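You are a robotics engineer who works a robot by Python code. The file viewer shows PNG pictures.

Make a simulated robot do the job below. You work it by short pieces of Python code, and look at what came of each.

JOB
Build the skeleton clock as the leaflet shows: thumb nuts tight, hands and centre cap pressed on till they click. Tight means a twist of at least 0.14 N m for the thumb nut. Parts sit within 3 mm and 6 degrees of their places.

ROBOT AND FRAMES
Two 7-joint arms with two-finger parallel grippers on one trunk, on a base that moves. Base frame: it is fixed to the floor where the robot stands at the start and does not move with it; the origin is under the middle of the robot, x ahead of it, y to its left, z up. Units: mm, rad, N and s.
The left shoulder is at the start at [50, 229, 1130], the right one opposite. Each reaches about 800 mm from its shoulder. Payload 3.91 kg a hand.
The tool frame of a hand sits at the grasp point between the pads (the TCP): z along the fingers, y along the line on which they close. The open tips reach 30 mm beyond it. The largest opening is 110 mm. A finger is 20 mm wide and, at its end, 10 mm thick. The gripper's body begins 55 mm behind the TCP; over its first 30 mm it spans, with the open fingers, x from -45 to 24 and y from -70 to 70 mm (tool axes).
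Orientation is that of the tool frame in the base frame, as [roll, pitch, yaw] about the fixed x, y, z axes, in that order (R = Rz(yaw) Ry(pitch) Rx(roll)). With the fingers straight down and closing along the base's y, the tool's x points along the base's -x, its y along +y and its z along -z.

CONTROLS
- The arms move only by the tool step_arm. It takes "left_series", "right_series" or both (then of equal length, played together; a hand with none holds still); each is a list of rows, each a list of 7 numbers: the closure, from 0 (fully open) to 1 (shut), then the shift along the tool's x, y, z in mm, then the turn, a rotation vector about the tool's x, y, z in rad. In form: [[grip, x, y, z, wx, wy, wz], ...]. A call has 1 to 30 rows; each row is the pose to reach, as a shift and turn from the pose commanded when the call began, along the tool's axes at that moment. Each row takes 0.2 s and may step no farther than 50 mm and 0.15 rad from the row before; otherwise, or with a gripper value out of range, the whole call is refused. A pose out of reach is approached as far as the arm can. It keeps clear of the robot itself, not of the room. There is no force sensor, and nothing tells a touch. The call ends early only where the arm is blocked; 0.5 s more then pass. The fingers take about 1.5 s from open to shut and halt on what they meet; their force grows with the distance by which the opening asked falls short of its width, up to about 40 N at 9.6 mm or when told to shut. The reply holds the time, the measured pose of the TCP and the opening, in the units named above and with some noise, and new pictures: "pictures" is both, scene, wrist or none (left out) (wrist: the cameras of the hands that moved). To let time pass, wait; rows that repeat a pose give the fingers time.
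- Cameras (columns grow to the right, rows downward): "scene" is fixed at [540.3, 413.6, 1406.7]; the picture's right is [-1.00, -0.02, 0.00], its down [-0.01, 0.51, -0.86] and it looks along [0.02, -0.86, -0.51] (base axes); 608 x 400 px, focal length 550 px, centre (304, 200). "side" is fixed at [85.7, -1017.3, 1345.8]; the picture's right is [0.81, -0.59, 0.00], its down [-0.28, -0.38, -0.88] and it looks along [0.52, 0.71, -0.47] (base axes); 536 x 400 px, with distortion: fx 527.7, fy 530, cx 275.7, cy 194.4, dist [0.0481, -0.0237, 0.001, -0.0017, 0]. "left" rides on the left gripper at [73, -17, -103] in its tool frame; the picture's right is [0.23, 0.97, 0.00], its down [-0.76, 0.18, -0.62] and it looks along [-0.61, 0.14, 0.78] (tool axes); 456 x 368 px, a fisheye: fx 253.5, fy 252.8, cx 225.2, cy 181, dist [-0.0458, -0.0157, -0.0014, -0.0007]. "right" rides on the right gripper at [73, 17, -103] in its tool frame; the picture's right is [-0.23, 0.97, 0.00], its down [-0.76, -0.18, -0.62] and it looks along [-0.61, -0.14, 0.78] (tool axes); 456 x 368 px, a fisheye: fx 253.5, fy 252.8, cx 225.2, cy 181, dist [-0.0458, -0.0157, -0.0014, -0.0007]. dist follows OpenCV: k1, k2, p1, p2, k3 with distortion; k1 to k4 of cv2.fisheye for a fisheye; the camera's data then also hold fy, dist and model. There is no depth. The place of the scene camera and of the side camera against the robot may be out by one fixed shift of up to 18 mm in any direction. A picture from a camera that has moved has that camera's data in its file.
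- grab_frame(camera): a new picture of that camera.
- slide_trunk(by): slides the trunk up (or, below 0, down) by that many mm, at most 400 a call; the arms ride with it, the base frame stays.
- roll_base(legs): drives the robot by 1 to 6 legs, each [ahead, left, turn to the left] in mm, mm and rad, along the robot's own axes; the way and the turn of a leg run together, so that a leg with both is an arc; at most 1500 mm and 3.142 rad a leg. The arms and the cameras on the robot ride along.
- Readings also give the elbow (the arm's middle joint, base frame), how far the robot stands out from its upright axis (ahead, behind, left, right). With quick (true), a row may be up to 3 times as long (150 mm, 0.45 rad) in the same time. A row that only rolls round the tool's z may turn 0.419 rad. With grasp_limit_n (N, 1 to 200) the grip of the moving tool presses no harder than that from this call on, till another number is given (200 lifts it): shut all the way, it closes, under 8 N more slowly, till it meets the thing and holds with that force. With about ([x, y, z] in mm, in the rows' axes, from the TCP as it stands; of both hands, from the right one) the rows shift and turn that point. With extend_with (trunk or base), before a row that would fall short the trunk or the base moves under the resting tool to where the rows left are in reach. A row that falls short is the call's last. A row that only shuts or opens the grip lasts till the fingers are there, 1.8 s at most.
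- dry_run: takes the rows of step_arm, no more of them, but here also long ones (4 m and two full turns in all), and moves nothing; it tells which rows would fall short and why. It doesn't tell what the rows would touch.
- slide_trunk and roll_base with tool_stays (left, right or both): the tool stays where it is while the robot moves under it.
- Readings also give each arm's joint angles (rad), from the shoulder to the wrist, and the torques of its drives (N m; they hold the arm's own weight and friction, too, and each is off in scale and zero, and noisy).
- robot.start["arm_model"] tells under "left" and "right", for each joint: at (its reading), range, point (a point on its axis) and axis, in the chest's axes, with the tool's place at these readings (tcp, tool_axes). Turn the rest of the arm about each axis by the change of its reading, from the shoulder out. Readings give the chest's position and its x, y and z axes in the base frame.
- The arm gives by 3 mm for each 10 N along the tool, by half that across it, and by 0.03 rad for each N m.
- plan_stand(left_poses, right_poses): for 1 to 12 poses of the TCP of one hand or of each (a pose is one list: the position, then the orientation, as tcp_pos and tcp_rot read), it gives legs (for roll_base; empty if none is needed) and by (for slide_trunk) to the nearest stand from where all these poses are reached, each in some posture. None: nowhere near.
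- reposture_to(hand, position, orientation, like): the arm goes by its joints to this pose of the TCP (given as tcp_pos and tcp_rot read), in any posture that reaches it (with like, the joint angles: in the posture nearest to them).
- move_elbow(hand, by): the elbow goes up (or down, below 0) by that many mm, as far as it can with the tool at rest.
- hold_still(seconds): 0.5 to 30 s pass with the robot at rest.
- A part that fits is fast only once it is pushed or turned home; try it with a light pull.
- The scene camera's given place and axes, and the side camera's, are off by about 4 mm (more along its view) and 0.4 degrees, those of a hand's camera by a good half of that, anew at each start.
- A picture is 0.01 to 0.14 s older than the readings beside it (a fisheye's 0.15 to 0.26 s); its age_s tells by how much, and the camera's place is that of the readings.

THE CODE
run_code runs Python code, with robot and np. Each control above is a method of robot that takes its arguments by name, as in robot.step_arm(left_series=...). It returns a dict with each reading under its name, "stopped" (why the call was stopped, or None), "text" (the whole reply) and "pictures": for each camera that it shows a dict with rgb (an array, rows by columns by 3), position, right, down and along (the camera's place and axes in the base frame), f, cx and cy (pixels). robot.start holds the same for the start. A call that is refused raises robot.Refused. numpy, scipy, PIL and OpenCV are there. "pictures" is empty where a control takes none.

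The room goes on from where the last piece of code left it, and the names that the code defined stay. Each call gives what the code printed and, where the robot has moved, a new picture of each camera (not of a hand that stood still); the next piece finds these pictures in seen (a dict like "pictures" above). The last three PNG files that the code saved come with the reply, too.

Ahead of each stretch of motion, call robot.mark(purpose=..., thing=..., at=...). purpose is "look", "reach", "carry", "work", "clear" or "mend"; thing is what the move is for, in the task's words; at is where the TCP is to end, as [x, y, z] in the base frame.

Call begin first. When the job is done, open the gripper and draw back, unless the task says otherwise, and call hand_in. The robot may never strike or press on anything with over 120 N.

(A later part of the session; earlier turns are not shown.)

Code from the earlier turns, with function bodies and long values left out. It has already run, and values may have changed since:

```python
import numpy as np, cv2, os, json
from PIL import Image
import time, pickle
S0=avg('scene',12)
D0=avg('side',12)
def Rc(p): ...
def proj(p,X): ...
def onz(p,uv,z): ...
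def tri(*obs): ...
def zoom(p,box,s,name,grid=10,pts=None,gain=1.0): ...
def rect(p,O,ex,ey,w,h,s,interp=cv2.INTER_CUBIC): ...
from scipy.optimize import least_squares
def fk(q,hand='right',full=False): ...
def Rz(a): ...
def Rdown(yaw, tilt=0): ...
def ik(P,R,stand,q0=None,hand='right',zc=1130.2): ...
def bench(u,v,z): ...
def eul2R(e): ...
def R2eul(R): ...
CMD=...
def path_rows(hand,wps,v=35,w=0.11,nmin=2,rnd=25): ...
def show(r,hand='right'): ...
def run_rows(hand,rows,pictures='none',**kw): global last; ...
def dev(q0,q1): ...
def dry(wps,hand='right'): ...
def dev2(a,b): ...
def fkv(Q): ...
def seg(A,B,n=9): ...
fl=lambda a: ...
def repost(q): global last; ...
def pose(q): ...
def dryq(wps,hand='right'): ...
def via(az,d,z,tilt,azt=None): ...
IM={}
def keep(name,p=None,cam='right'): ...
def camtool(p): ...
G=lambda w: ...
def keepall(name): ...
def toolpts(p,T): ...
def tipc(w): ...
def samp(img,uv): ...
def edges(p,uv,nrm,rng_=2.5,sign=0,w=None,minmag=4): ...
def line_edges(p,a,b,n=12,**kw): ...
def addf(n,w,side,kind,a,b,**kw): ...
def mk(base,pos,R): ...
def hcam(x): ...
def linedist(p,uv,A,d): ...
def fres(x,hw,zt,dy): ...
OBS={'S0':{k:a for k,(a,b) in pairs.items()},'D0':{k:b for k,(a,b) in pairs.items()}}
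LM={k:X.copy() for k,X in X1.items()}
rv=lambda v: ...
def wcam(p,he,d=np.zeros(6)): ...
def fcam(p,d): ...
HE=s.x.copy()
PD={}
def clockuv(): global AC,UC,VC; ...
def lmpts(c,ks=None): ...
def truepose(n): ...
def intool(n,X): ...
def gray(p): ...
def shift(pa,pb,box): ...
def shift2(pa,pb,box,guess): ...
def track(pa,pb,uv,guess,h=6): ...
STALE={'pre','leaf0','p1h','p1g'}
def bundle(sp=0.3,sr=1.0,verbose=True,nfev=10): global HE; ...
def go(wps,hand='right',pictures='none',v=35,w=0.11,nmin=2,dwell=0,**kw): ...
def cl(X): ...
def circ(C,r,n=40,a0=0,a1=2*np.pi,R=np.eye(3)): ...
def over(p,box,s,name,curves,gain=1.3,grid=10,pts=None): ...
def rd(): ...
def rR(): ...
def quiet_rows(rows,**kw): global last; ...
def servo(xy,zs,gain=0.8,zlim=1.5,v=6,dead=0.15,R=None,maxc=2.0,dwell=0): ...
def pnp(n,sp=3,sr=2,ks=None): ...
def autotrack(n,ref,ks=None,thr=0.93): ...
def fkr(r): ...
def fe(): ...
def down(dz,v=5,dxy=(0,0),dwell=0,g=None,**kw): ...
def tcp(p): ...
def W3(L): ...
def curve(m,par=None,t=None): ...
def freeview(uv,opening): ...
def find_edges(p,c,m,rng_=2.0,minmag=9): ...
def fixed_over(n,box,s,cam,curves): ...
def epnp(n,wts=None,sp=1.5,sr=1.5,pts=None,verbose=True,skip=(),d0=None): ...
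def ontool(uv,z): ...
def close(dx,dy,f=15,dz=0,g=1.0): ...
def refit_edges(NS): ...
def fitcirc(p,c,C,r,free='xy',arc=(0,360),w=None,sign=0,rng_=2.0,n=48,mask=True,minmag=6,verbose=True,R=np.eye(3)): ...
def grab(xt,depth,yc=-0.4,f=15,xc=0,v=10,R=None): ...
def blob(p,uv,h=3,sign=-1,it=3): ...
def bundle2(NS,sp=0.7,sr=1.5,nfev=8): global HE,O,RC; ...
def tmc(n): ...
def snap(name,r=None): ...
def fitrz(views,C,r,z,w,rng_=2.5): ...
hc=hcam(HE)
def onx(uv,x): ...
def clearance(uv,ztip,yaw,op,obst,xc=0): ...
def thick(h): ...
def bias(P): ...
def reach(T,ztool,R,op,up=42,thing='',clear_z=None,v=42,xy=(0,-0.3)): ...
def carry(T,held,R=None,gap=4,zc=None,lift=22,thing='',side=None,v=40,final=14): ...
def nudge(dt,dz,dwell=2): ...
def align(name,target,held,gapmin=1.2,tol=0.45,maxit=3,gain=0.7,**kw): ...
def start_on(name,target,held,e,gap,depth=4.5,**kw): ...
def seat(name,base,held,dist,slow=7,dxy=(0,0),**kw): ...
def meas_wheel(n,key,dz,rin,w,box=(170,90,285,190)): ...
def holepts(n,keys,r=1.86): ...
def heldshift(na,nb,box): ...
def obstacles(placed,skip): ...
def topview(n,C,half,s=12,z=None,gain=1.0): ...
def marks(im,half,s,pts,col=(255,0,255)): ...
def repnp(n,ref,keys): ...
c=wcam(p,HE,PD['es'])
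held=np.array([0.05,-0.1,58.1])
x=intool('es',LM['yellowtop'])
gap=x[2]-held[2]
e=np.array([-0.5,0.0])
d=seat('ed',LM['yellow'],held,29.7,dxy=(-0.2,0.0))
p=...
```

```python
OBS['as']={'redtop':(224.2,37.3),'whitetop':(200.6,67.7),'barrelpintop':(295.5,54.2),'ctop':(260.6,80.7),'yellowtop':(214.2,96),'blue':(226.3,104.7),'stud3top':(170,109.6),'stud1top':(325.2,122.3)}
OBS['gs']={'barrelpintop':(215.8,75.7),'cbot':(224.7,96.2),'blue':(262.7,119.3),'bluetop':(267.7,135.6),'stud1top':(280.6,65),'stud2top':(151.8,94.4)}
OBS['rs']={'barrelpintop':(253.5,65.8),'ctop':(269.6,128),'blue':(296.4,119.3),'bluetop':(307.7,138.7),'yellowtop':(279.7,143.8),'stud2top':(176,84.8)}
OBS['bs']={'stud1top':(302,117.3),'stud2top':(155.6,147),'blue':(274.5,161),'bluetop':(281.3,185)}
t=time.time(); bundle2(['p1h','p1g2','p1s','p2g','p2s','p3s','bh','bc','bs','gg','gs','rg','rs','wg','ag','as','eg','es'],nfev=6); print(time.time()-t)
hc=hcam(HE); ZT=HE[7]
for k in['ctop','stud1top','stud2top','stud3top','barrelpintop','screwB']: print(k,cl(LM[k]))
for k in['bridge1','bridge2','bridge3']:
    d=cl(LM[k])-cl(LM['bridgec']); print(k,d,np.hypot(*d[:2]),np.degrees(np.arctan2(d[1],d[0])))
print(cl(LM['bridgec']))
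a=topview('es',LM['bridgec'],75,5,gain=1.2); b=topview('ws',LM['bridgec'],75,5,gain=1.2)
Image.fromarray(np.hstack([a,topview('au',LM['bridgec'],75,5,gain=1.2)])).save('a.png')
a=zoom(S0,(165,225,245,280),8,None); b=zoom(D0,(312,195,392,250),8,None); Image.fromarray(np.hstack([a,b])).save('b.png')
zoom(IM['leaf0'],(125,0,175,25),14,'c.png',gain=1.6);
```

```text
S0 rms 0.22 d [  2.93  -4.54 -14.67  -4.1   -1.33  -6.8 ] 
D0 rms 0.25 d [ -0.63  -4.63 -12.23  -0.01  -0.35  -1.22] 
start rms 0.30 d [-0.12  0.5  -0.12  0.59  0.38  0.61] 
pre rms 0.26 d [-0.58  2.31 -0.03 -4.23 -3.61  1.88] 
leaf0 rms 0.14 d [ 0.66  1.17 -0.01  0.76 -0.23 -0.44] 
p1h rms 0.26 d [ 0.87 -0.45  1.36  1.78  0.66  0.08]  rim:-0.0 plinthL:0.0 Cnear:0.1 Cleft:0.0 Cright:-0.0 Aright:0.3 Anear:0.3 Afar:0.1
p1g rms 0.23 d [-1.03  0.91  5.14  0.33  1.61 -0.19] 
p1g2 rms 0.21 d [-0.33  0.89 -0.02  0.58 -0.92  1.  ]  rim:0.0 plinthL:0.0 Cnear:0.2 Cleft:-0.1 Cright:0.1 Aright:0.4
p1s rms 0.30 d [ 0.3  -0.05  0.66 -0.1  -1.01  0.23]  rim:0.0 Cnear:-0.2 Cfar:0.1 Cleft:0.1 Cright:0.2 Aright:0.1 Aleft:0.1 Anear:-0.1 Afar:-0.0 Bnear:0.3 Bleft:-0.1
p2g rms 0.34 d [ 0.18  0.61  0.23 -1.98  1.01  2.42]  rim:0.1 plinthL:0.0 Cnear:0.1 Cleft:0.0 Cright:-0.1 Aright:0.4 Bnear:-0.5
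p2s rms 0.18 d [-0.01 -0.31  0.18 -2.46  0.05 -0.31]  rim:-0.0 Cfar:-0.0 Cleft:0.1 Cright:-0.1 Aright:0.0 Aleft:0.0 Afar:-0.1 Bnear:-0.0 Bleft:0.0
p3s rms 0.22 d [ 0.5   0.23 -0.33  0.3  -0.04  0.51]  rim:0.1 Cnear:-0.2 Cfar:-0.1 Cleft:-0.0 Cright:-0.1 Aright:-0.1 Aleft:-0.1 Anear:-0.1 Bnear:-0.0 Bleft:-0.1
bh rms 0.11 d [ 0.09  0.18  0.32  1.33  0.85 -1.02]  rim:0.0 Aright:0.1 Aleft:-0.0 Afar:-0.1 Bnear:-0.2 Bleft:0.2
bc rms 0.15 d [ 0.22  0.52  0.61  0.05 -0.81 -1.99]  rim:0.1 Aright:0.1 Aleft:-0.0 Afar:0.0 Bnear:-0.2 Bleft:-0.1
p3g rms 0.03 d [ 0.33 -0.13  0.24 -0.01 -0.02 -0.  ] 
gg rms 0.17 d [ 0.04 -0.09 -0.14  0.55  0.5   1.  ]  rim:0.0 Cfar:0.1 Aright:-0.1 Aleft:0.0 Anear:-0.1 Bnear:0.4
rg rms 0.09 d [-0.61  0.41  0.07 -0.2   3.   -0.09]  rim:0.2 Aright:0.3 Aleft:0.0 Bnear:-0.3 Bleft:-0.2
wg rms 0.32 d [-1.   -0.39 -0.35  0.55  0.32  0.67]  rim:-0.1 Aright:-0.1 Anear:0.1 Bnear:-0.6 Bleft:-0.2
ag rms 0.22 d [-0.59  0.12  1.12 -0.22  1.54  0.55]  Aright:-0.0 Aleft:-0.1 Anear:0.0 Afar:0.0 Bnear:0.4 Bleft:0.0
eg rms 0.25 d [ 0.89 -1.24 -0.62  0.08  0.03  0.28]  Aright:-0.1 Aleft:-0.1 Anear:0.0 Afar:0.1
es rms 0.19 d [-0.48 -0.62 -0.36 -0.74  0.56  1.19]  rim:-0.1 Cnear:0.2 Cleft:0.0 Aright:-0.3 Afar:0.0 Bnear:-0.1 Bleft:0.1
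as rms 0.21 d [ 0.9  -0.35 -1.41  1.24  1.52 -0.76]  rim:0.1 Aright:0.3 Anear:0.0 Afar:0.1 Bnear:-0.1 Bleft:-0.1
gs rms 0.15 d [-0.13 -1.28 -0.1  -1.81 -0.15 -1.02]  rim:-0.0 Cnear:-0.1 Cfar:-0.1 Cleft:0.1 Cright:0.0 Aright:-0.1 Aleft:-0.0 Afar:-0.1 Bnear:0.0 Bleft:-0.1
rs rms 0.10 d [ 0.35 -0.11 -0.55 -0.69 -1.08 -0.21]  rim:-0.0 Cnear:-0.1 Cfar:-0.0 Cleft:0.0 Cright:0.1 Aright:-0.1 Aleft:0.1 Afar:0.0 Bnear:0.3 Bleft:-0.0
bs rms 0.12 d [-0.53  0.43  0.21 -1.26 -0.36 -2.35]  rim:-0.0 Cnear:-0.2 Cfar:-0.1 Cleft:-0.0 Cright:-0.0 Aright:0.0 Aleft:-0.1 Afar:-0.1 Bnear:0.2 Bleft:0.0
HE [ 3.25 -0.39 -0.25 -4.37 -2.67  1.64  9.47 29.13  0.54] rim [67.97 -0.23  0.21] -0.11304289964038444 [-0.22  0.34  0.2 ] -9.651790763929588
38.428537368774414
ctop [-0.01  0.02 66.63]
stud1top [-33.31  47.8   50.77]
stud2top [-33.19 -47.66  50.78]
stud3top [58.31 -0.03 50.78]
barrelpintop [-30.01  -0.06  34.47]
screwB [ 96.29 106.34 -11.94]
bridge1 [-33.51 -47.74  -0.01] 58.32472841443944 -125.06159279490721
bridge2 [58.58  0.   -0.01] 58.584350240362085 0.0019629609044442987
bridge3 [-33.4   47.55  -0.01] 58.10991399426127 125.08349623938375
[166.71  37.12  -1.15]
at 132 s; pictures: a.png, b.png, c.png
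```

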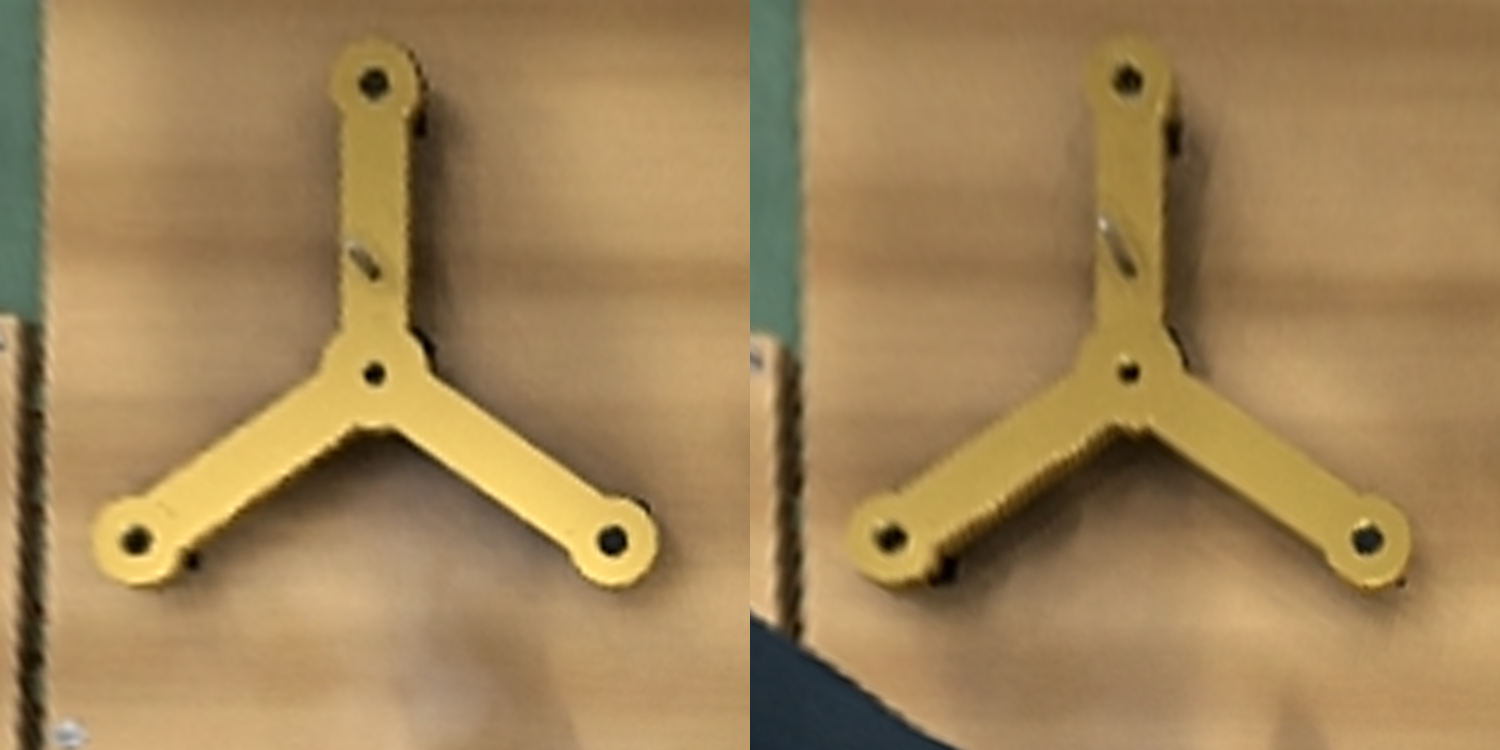

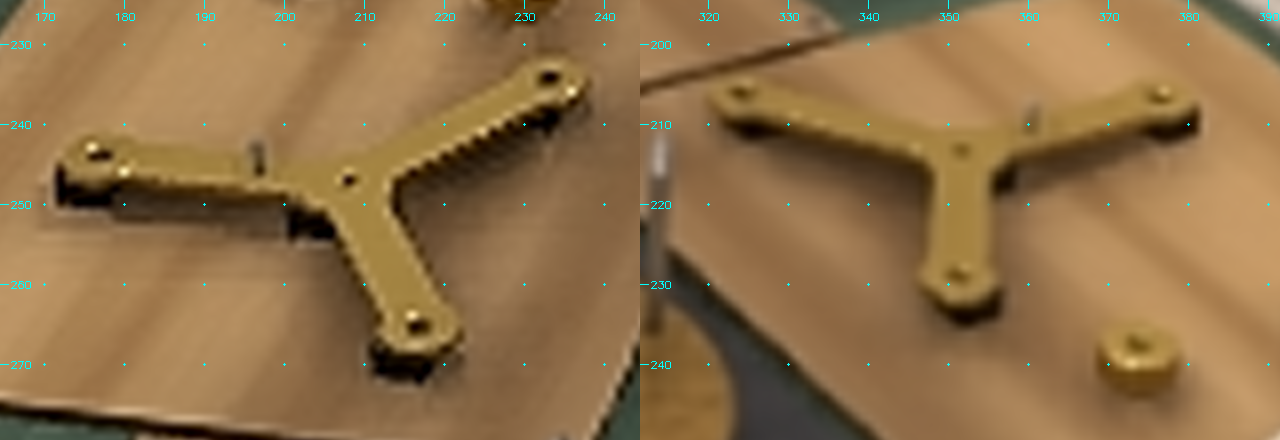

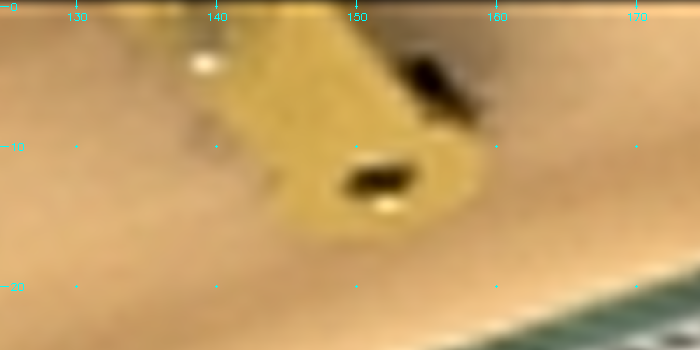

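```python
ab=AC+np.radians(125.07); Rb=Rdown(ab); db=Rz(ab)[:,0]
Tb=LM['bridgec']+21.5*db
r=reach(Tb,ZT+1.0,Rb,28,up=42,thing='bridge',clear_z=922,xy=(0,-0.2))
```

```text
t 134.7 stopped None tcp [ 722.5 -374.4  844.6] err [ 2.92 -0.26 -0.27] rot err mrad [-1.59 -3.63  1.17] open 28.2
   q [1.508, 0.714, -1.766, 1.396, 1.562, -1.328, -1.326] tau [14.7, 0.02, 6.28, 0.18, -0.02, 0.06, -0.04] chest [186.9, -128.5, 1126.6]
at 135 s; pictures: scene, right, side
```

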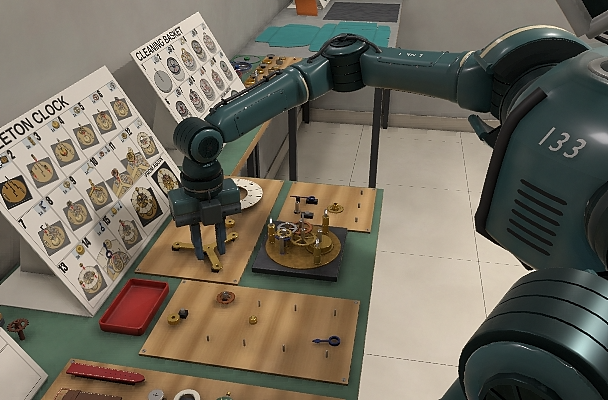

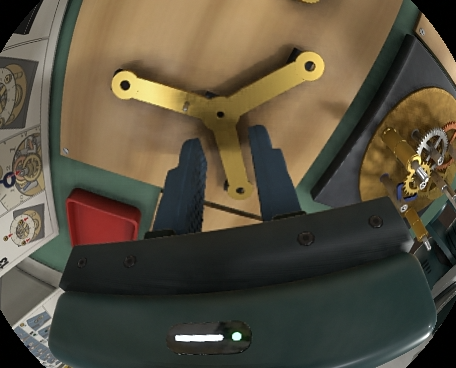

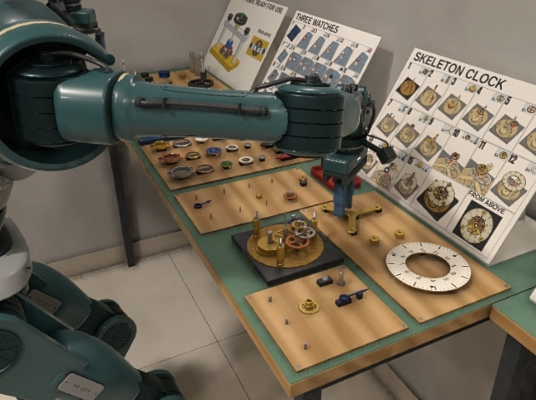

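```python
p=keepall('yg'); epnp('yg'); c=wcam(p,HE,PD['yg'])
print({k:intool('yg',LM[k]) for k in('bridgec','bridge1','bridge2','bridge3')},tmc('yg'))
zoom(p,(110,20,330,205),6,'a.png',pts=lmpts(c),gain=1.3)
zoom(p,(300,20,456,205),6,'b.png',pts=lmpts(c),gain=1.3);
```

```text
yg d [-0.77 -1.32  0.2   0.42  0.37 -0.24] sd [0.2  0.22 0.26] rim:53/-0.0/0.2 Cleft:11/-0.5/0.5 Aright:7/-0.8/0.8 Bleft:25/0.1/0.1
{'bridgec': array([20.54,  0.5 , 29.96]), 'bridge1': array([40.32, 55.38, 29.88]), 'bridge2': array([ 54.25, -47.41,  30.16]), 'bridge3': array([-37.57,   0.46,  29.82])} [ 2.14 -1.58 -0.06]
at 135 s; pictures: a.png, b.png
```

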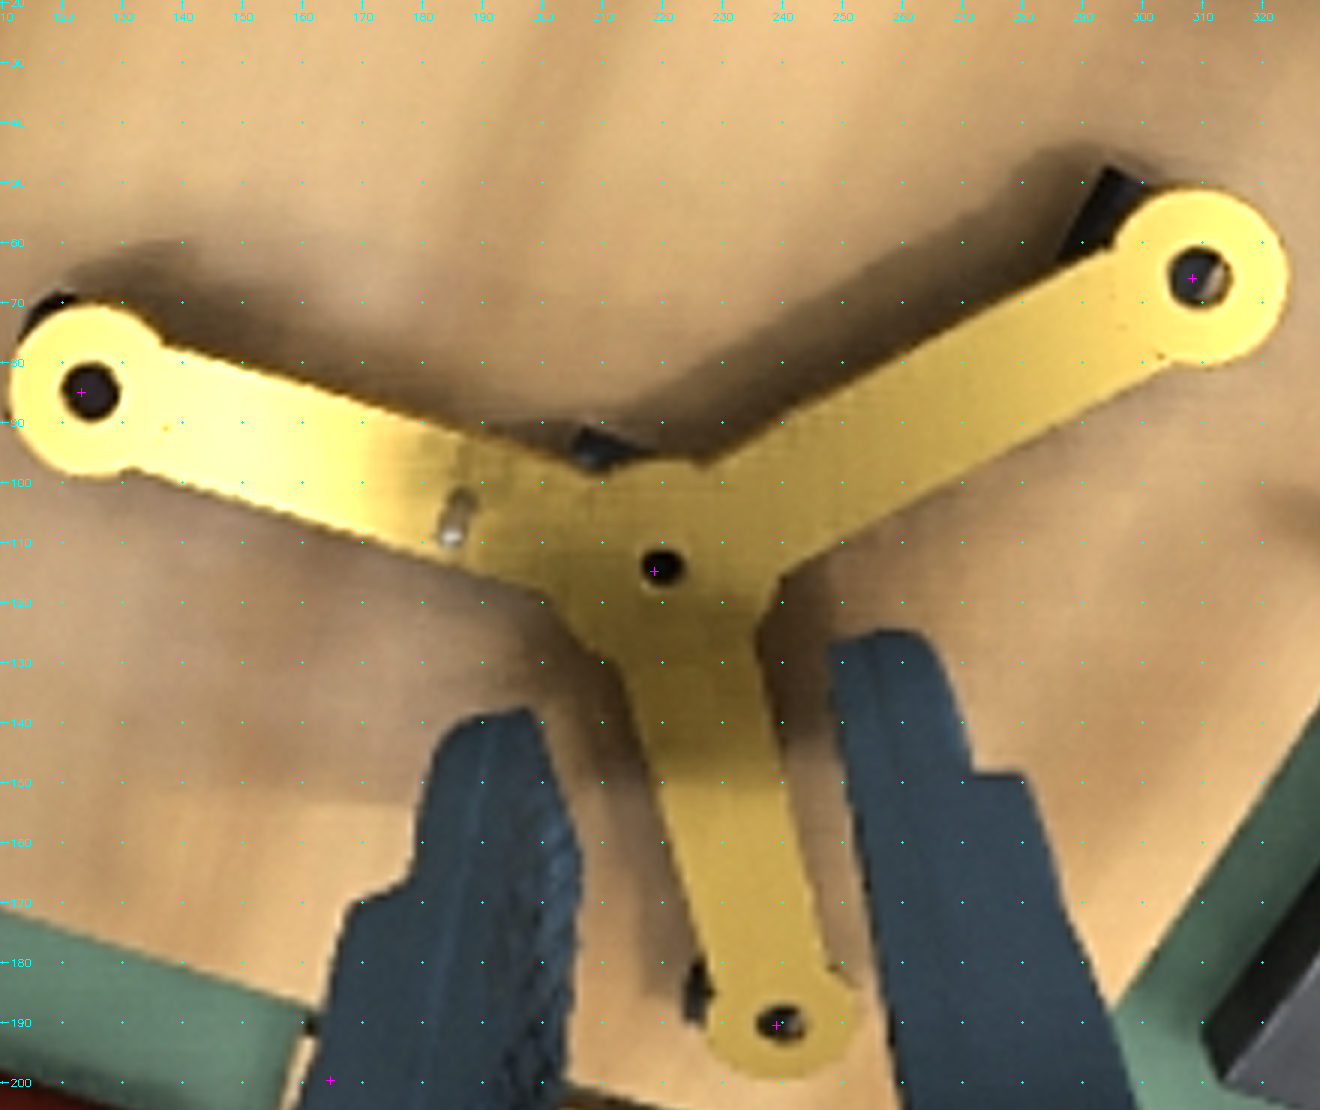

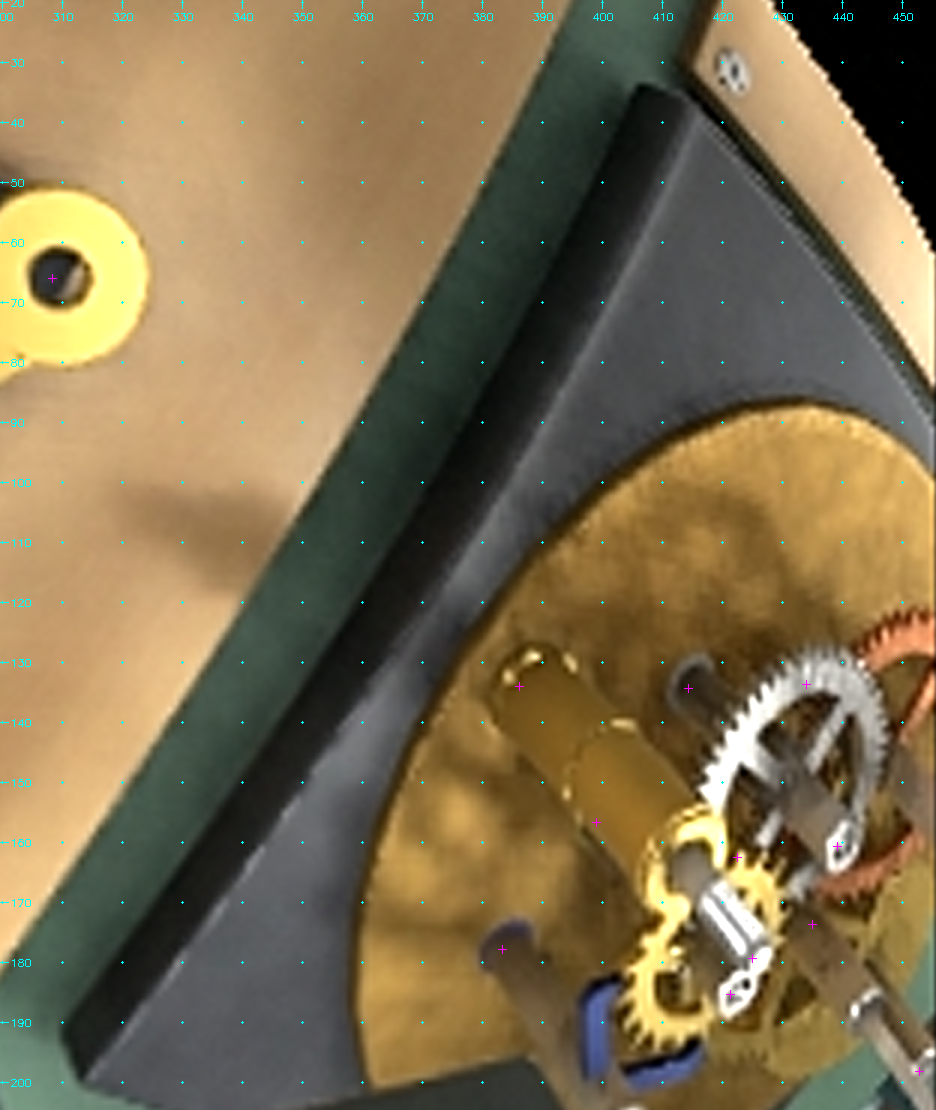

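```python
BM={'bridgec':(0,0,2.1),'bridge1':(-33.4,-47.7,3.0),'bridge2':(58.3,0,3.0),'bridge3':(-33.4,47.7,3.0)}
def fitrigid(n,model,pose,tilt=20,keys=None,show_=None,rng_=2.5):
    """pose: (R,t) of the part in the tool frame; model: name->(u,v,r) dark holes in its top plane"""
    p=IM[n]; R0,t0=pose; pts={}
    for k in keys or model:
        u,v,r=model[k]; X=R0@[u,v,0]+t0
        if not freeview(proj(hc,X),p['reading']['right_opening'])[0]: continue
        x=fitcirc(p,hc,X,r,'xyr',sign=-1,mask=False,rng_=rng_,verbose=False,n=32); pts[k]=proj(hc,x[:3])[0]; print('  ',k,pts[k],'r %.2f'%x[3],end='')
    M=np.array([[*model[k][:2],0] for k in pts]); uv=np.array(list(pts.values()))
    f=lambda d:np.r_[((proj(hc,M@(rv(d[3:])@R0).T+t0+d[:3])-uv)/0.2).ravel(),d[3:5]/tilt,d[2]/3]
    s=least_squares(f,np.zeros(6)); d=s.x; R=rv(d[3:])@R0; print('\n d',d,'res',np.abs(s.fun[:uv.size]).max()*0.2,'sd',np.sqrt(np.diag(np.linalg.inv(s.jac.T@s.jac))))
    return R,t0+d[:3]
P_,R_=truepose('yg'); pose=(R_.T@Rz(AC),intool('yg',LM['bridgec']))
pose=fitrigid('yg',BM,pose,tilt=3); print(pose[1],pose[0]@[-33.4,47.7,0]+pose[1])
g=pose[0]@(np.array([-33.4,47.7,0])*21/58.2)+pose[1]; print(g)
close(0.0,float(g[1]+0.2)*0.85,dz=float(g[2]-(ZT-3.6)),f=35)
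p=snap('yc'); pose=fitrigid('yc',BM,(pose[0],pose[1]-[0,g[1]+0.2,g[2]-(ZT-3.6)]),tilt=5); print(pose)
zoom(p,(100,30,340,215),5,'a.png',pts=proj(hc,np.array([pose[0]@[u,v,0]+pose[1] for u,v,r in BM.values()])),gain=1.2);
```

```text
bridgec [219.96 114.13] r 1.97   bridge1 [309.55  65.89] r 3.18   bridge2 [124.66  84.82] r 3.11   bridge3 [239.77 190.3 ] r 2.86
 d [ 0.    0.79 -0.01  0.03  1.04  0.27] res 0.31145711566215084 sd [0.09 0.07 0.18 2.87 2.23 1.43]
[20.55  1.29 29.95] [-37.68   1.15  29.86]
[-0.46  1.24 29.92]
t 135.8 stopped None tcp [ 720.2 -373.6  840.5] err [1.72 1.07 0.02] rot err mrad [-0.65 -0.96  1.17] open 12.1
   q [1.499, 0.714, -1.766, 1.4, 1.557, -1.321, -1.323] tau [15.0, 0.3, 6.18, 0.31, -0.02, -0.06, 0.0] chest [186.9, -128.5, 1126.6]
   bridgec [217.59 116.72] r 2.10   bridge1 [309.93  66.68] r 3.17   bridge2 [119.62  86.75] r 3.13
 d [ 0.73  0.32 -0.14  0.29  2.54 -1.01] res 0.2024549261103772 sd [0.09 0.08 0.23 4.51 4.63 1.99]
(array([[ 0.57, -0.82, -0.  ],
       [-0.82, -0.57, -0.  ],
       [ 0.  ,  0.  , -1.  ]]), array([21.28,  0.17, 25.42]))
at 136 s; pictures: scene, right, side, a.png
```

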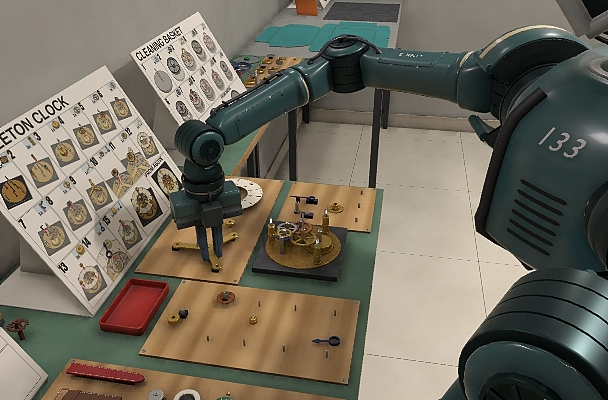

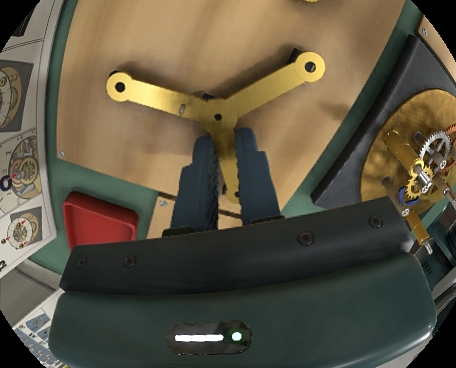

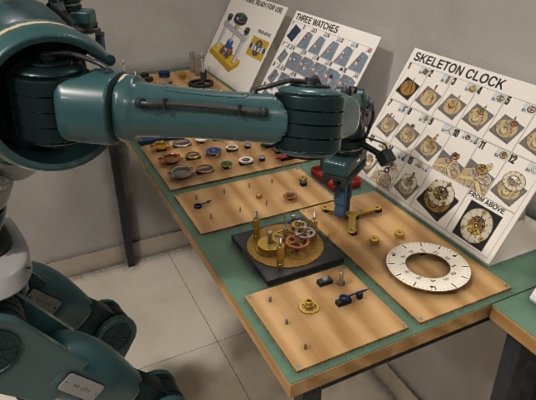

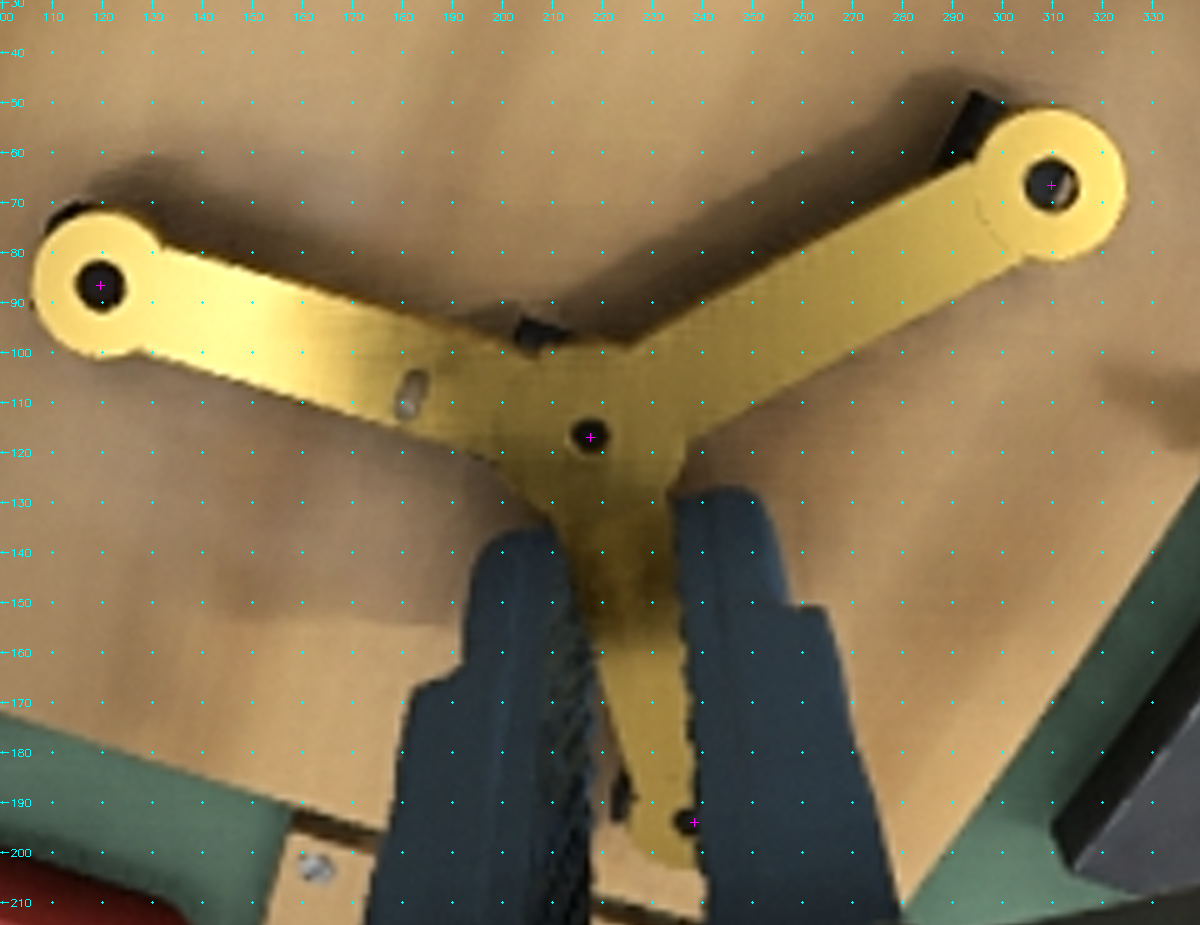

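```python
held=pose[1]+[0,0,3]
r=carry(LM['ctop'],held,gap=4,thing='bridge onto the centre pin and the three studs',lift=18,v=32)
```

```text
t 138.9 stopped None tcp [ 550.4 -382.9  915. ] err [ 1.24 -0.33  0.19] rot err mrad [-0.65 -0.96  1.17] open 12.0
   q [1.639, 1.148, -1.735, 2.196, 1.534, -1.471, -0.967] tau [9.68, -0.61, 6.12, 0.5, 0.0, -0.03, 0.02] chest [186.9, -127.6, 1129.3]
at 139 s; pictures: scene, right, side
```

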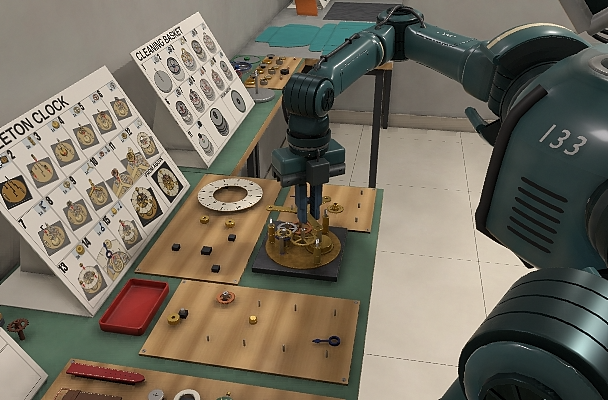

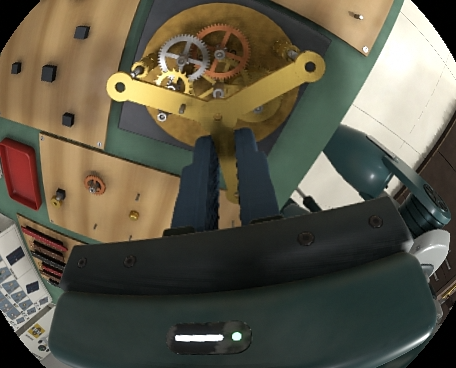

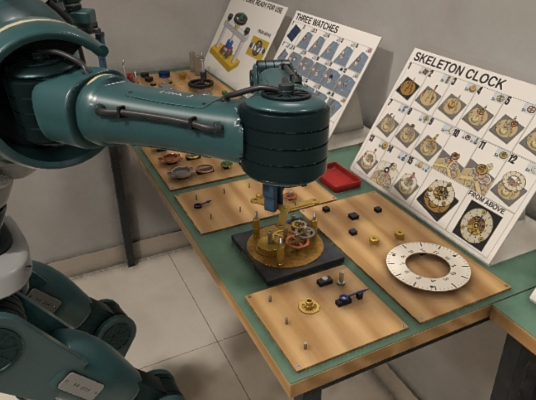

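```python
p=keepall('ys'); epnp('ys'); c=wcam(p,HE,PD['ys'])
for k in('ctop','stud1top','stud2top','stud3top'): print(k,intool('ys',LM[k]))
over(p,(100,20,340,215),5.5,'a.png',[proj(hc,circ(pose[0]@[u,v,0]+pose[1],r,20)) for u,v,r in BM.values()]+[proj(hc,circ(pose[0]@[u,v,0]+pose[1],9,30)) for u,v,r in list(BM.values())[1:]],gain=1.2,pts=lmpts(c,['ctop','stud1top','stud2top','stud3top','whitetop','redtop','yellowtop','bluetop']));
```

```text
ys d [-0.56 -0.58  0.67  0.14  0.97  0.07] sd [0.15 0.14 0.11] rim:72/-0.0/0.1 Cnear:14/0.3/0.3 Cleft:19/-0.2/0.2 Aright:34/-0.1/0.3 Aleft:12/0.0/0.0 Afar:33/0.0/0.1 Bnear:26/-0.2/0.2 Bleft:32/0.1/0.1
ctop [21.94 -0.38 33.  ]
stud1top [-36.31  -0.65  48.84]
stud2top [41.82 54.19 48.87]
stud3top [ 55.54 -48.04  48.86]
at 139 s; pictures: a.png
```

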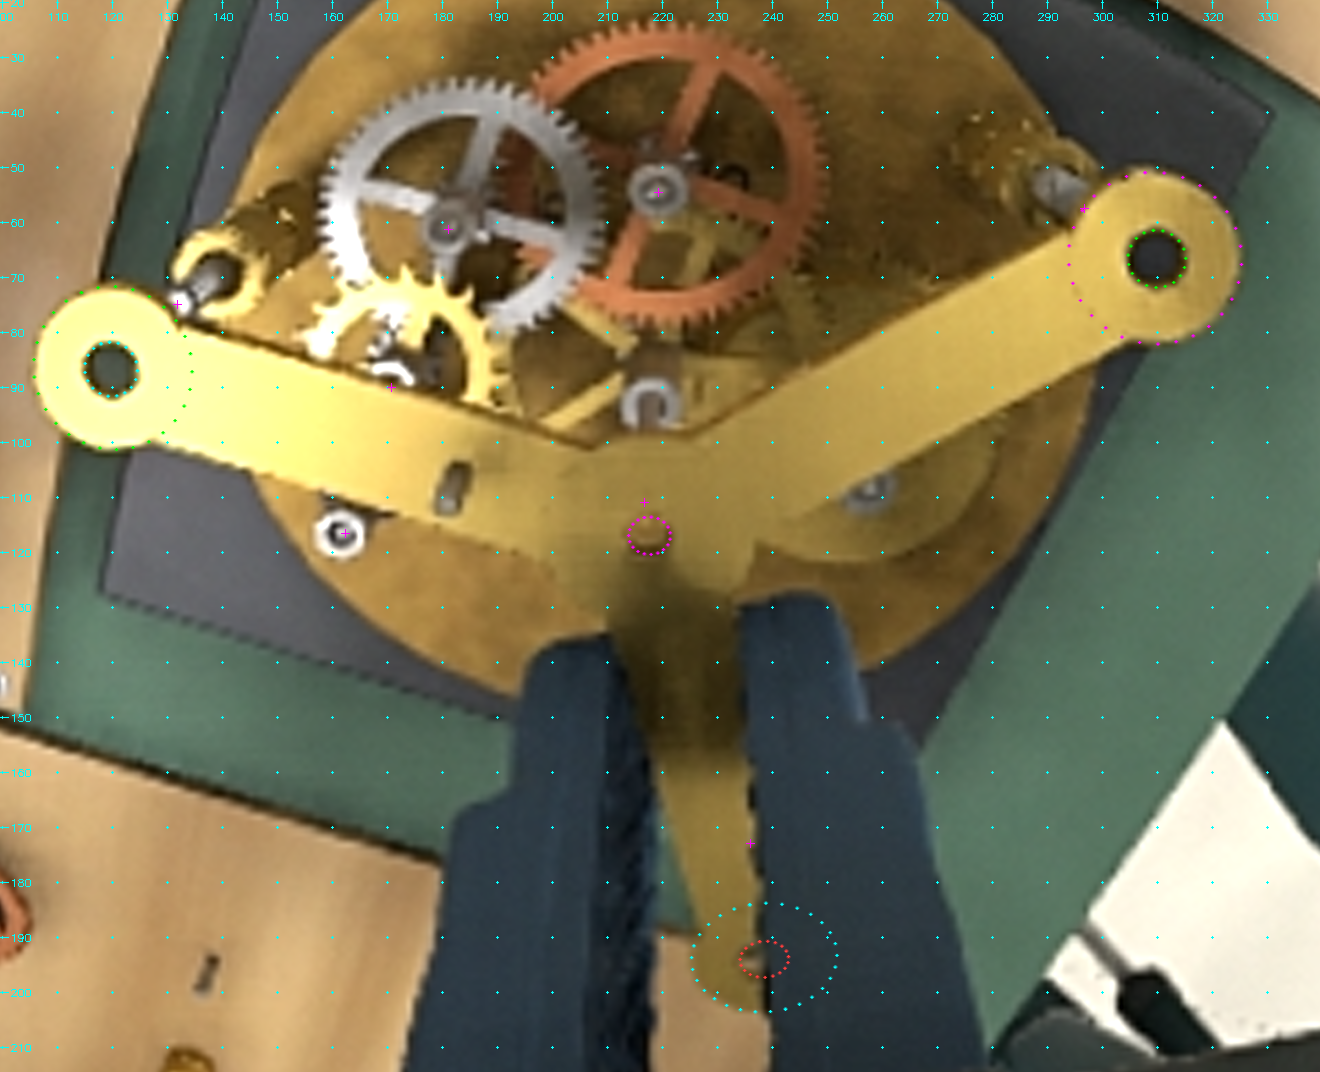

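```python
def rigid_err(n,pose,pairs_):
    A=np.array([(pose[0]@[u,v,0]+pose[1])[:2] for (u,v),k in pairs_]); B=np.array([intool(n,LM[k])[:2] for _,k in pairs_])
    J=np.vstack([[[1,0,-a[1]],[0,1,a[0]]] for a in A]); s=np.linalg.lstsq(J,(B-A).ravel(),rcond=None)[0]
    print(n,'errors',(B-A).round(2).tolist(),'shift',s[:2],'turn mrad %.1f'%(1000*s[2])); return s
BP=[((0,0),'ctop'),(BM['bridge1'][:2],'stud2top'),(BM['bridge2'][:2],'stud3top'),(BM['bridge3'][:2],'stud1top')]
def move_t(s,dz,v=2.2,gain=0.8,dwell=2,rot=True):
    c=CMD['right']; n=max(1,int(np.ceil(abs(dz)/v))); rows=[]
    for k in range(n):
        a=min(1,(k+1)/max(1,min(2,n))); d=c['R']@np.r_[gain*s[:2]*a,0]; d[2]=-dz*(k+1)/n
        rows.append([c['g']]+fl(c['R'].T@d)+[0,0,float(s[2]*a*rot)])
    e0=fe(); r=quiet_rows(rows+[rows[-1]]*dwell); print('lag',fe()-e0,'tau',r['right_joint torques'],'op',r['right_opening'])
s=rigid_err('ys',pose,BP)
move_t(s-[0.15,0,0],9.0)
p=snap('yi'); epnp('yi'); STALE.add('yi'); s=rigid_err('yi',pose,BP); print(intool('yi',LM['ctop']))
over(p,(100,40,340,205),5.5,'a.png',[proj(hc,circ(pose[0]@[u,v,0]+pose[1],r,20)) for u,v,r in BM.values()]+[proj(hc,circ(pose[0]@[u,v,0]+pose[1],9,30)) for u,v,r in list(BM.values())[1:]],gain=1.2);
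```

```text
ys errors [[0.66, -0.55], [0.7, -0.73], [0.75, -0.5], [0.64, -0.74]] shift [ 0.69 -0.65] turn mrad 1.1
lag [ 0.74 -0.64 -0.44] tau [9.83, 0.27, 6.21, 0.75, 0.02, -0.06, 0.0] op 12.0
yi d [ 0.68 -0.19  1.56 -0.21  1.24  0.35] sd [0.13 0.13 0.1 ] rim:81/-0.0/0.1 Cnear:15/0.3/0.3 Cleft:19/-0.2/0.2 Aright:34/-0.2/0.4 Aleft:8/0.1/0.1 Afar:33/0.1/0.1 Bnear:25/-0.3/0.3 Bleft:31/-0.0/0.1
yi errors [[-0.79, 0.14], [-0.76, -0.04], [-0.68, 0.19], [-0.8, -0.08]] shift [-0.76  0.02] turn mrad 1.4
[20.49  0.31 23.49]
at 140 s; pictures: scene, right, side, a.png
```

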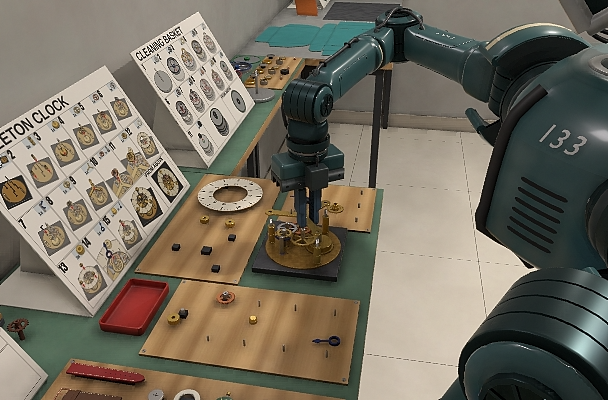

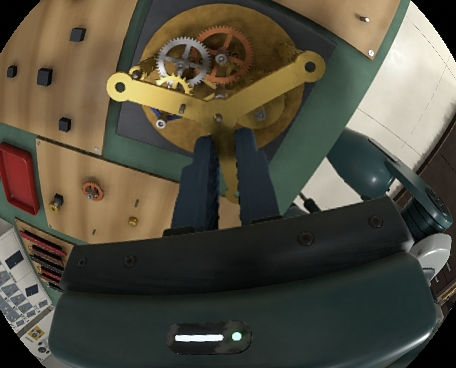

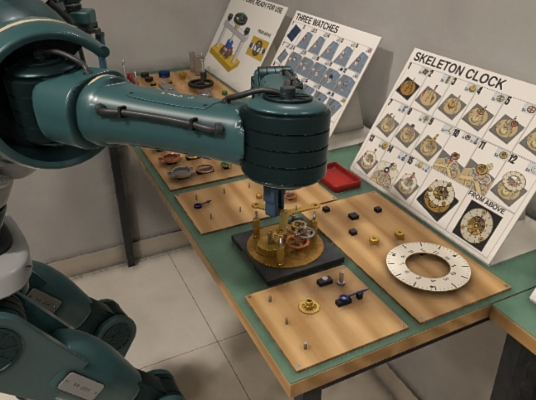

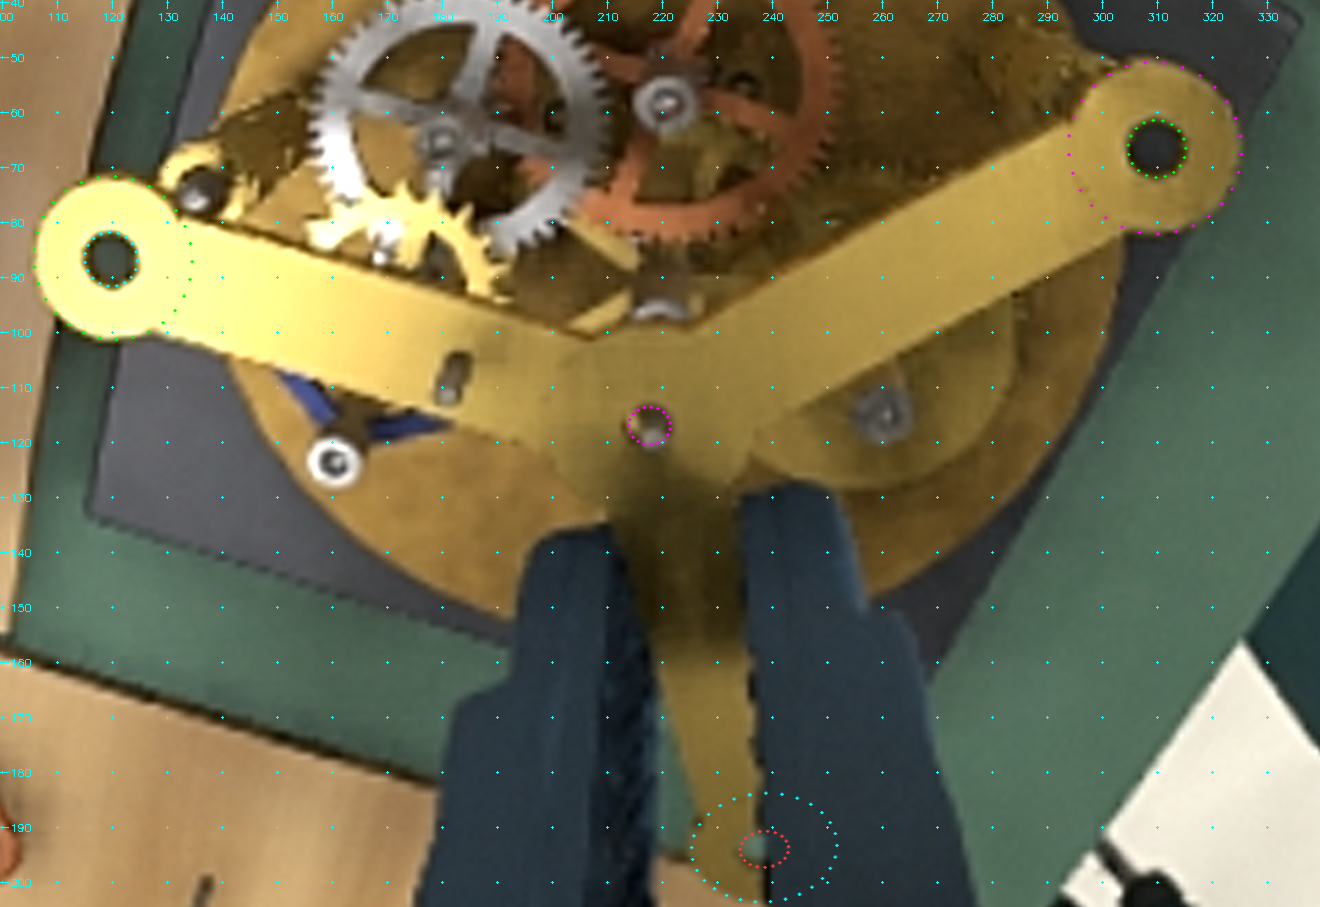

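```python
move_t(s*[1,1,0],8.5,v=3,gain=0.7)
p=snap('yj'); epnp('yj',verbose=False); STALE.add('yj'); s=rigid_err('yj',pose,BP); z=intool('yj',LM['stud2top'])[2]; print(z)
if np.linalg.norm(s[:2])<0.8 and abs(s[2])<0.008:
    move_t(s*[1,1,0],z-28.4+5,v=2.2,gain=0.6)
    p=snap('yk'); epnp('yk',verbose=False); STALE.add('yk'); s=rigid_err('yk',pose,BP); print(intool('yk',LM['stud2top']))
over(p,(100,40,340,205),5.5,'a.png',[proj(hc,circ(pose[0]@[u,v,0]+pose[1],r,20)) for u,v,r in BM.values()]+[proj(hc,circ(pose[0]@[u,v,0]+pose[1],9,30)) for u,v,r in list(BM.values())[1:]],gain=1.2);
```

```text
lag [ 0.52  0.24 -0.57] tau [9.83, -0.49, 6.07, 1.14, -0.03, -0.04, 0.0] op 12.0
yj errors [[-0.04, 0.59], [-0.0, 0.42], [0.06, 0.64], [-0.06, 0.39]] shift [-0.01  0.49] turn mrad 1.2
30.462428736502492
lag [-1.26 -0.26 -0.7 ] tau [9.56, -0.24, 6.02, 1.07, -0.01, 0.0, 0.03] op 12.0
yk errors [[0.44, -0.49], [0.47, -0.66], [0.54, -0.44], [0.42, -0.7]] shift [ 0.47 -0.6 ] turn mrad 1.3
[41.58 54.26 22.7 ]
at 143 s; pictures: scene, right, side, a.png
```

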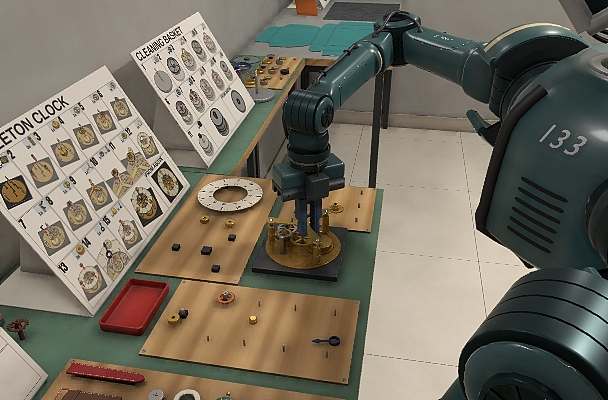

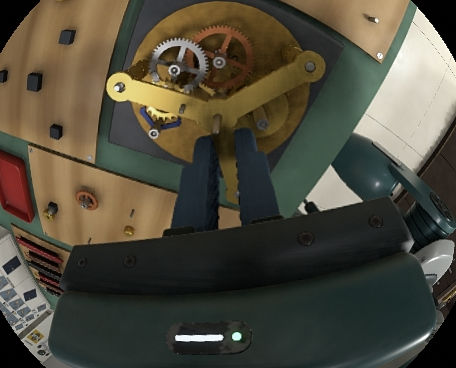

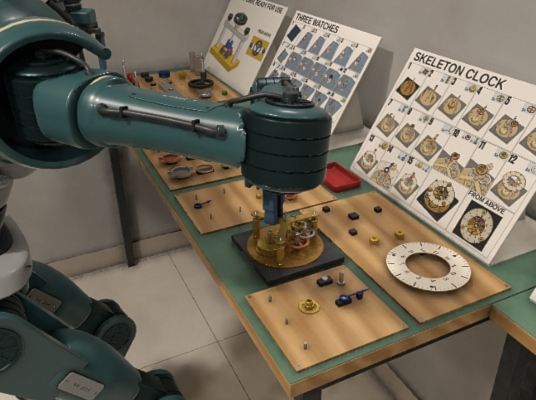

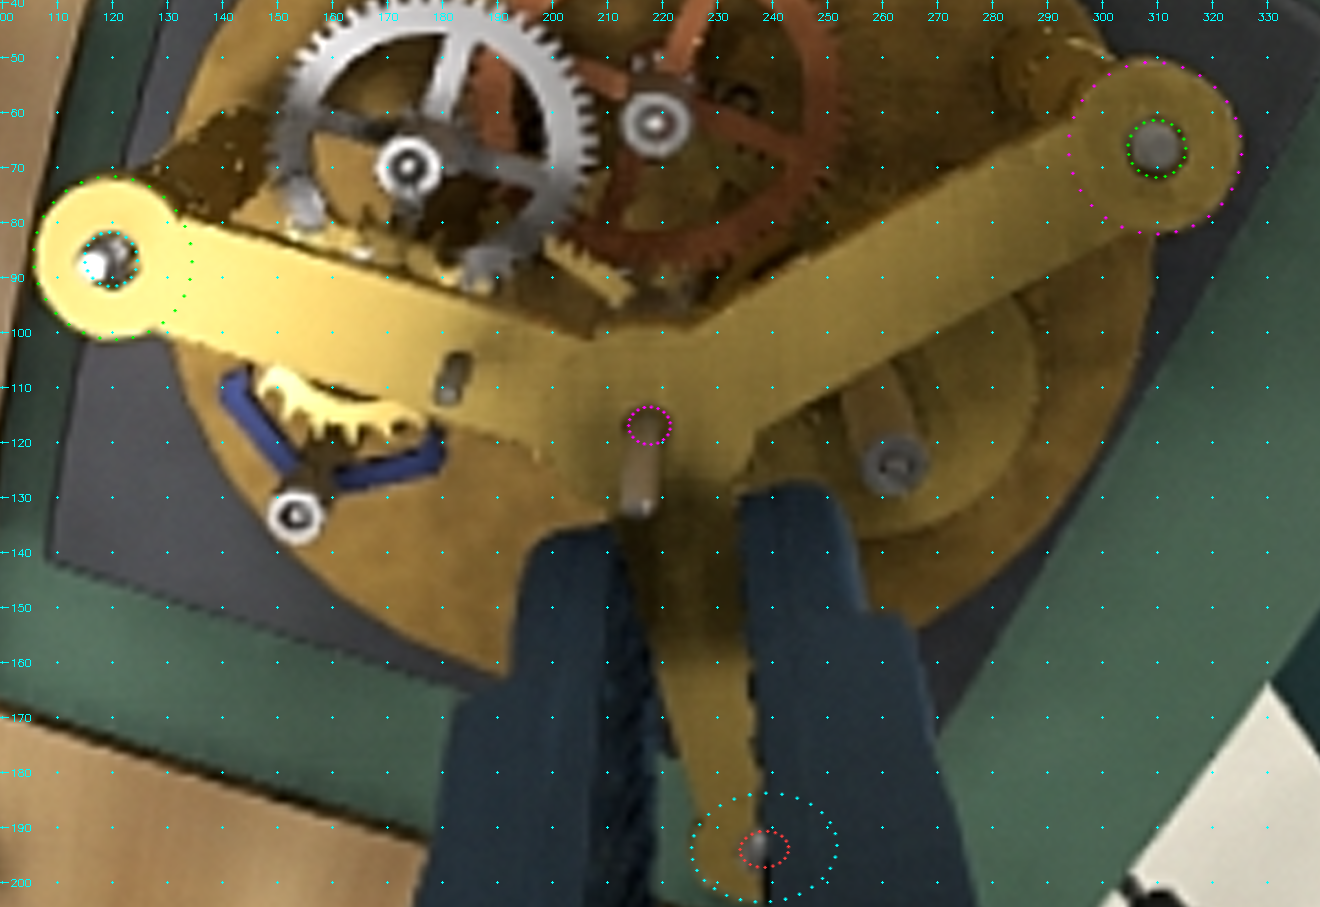

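```python
move_t(s*[1,1,0],9.0,v=3,gain=0.5,dwell=0)
robot.mark(purpose='clear',thing='bridge',at=fl(CMD['right']['P']+[0,0,50]))
r=run_rows('right',[[G(18.5),0,0,0,0,0,0]])
p=snap('yr'); epnp('yr'); c=wcam(p,HE,PD['yr'])
for k in('stud2top','stud3top'):
    x=fitcirc(p,c,LM[k]-[0,0,12],9,'xyz',w=(0.6,0.6,-0.6),n=64); print(k,cl(x[:3]))
print(cl(tri((wcam(IM['yg'],HE,PD['yg']),(185,109)),(wcam(IM['bh'],HE,PD['bh']),(90,221.5)),(wcam(IM['es'],HE,PD['es']),(59.3,98.5)))[0])-cl(LM['bridgec']))
print(cl(onz(wcam(IM['yg'],HE,PD['yg']),(186.5,103.3),LM['bridgec'][2])[0])-cl(LM['bridgec']))
zoom(p,(100,20,340,205),5.5,'a.png',gain=1.2)
Image.fromarray(np.hstack([zoom(IM['bc'],(115,105,175,160),8,None,gain=1.5),zoom(IM['ag'],(130,130,190,185),8,None,gain=1.5),zoom(IM['rg'],(112,180,172,235),8,None,gain=1.5)])).save('b.png')
```

```text
lag [ 0.5   0.46 -0.08] tau [9.65, -0.43, 6.09, 1.54, 0.28, 0.62, -0.05] op 12.0
t 144.3 stopped None tcp [ 550.6 -382.3  879.2] err [ 0.92  0.17 -2.05] rot err mrad [-1.16  0.1   4.26] open 18.1
   q [1.56, 1.129, -1.772, 2.173, 1.447, -1.403, -0.958] tau [9.56, 0.25, 5.87, 1.11, -0.01, 0.01, 0.0] chest [186.9, -127.6, 1129.3]
yr d [ 0.59 -0.18  1.3  -0.49  1.1  -0.67] sd [0.11 0.11 0.08] rim:71/-0.0/0.1 Cnear:12/0.1/0.1 Cleft:18/-0.2/0.2 Aright:36/-0.5/0.6 Aleft:8/0.1/0.1 Afar:33/-0.1/0.1 Bnear:30/-0.5/0.5 Bleft:25/0.1/0.1
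circle [ 518.91 -444.39  854.46    9.  ] n 48 mad 0.1
stud2top [-33.23 -47.47  38.41]
circle [ 618.44 -411.69  852.59    9.  ] n 49 mad 0.1
stud3top [59.41  1.45 36.54]
[19.16 -0.11  8.03]
[19.46 -0.29  0.  ]
at 144 s; pictures: scene, right, side, a.png, b.png
```

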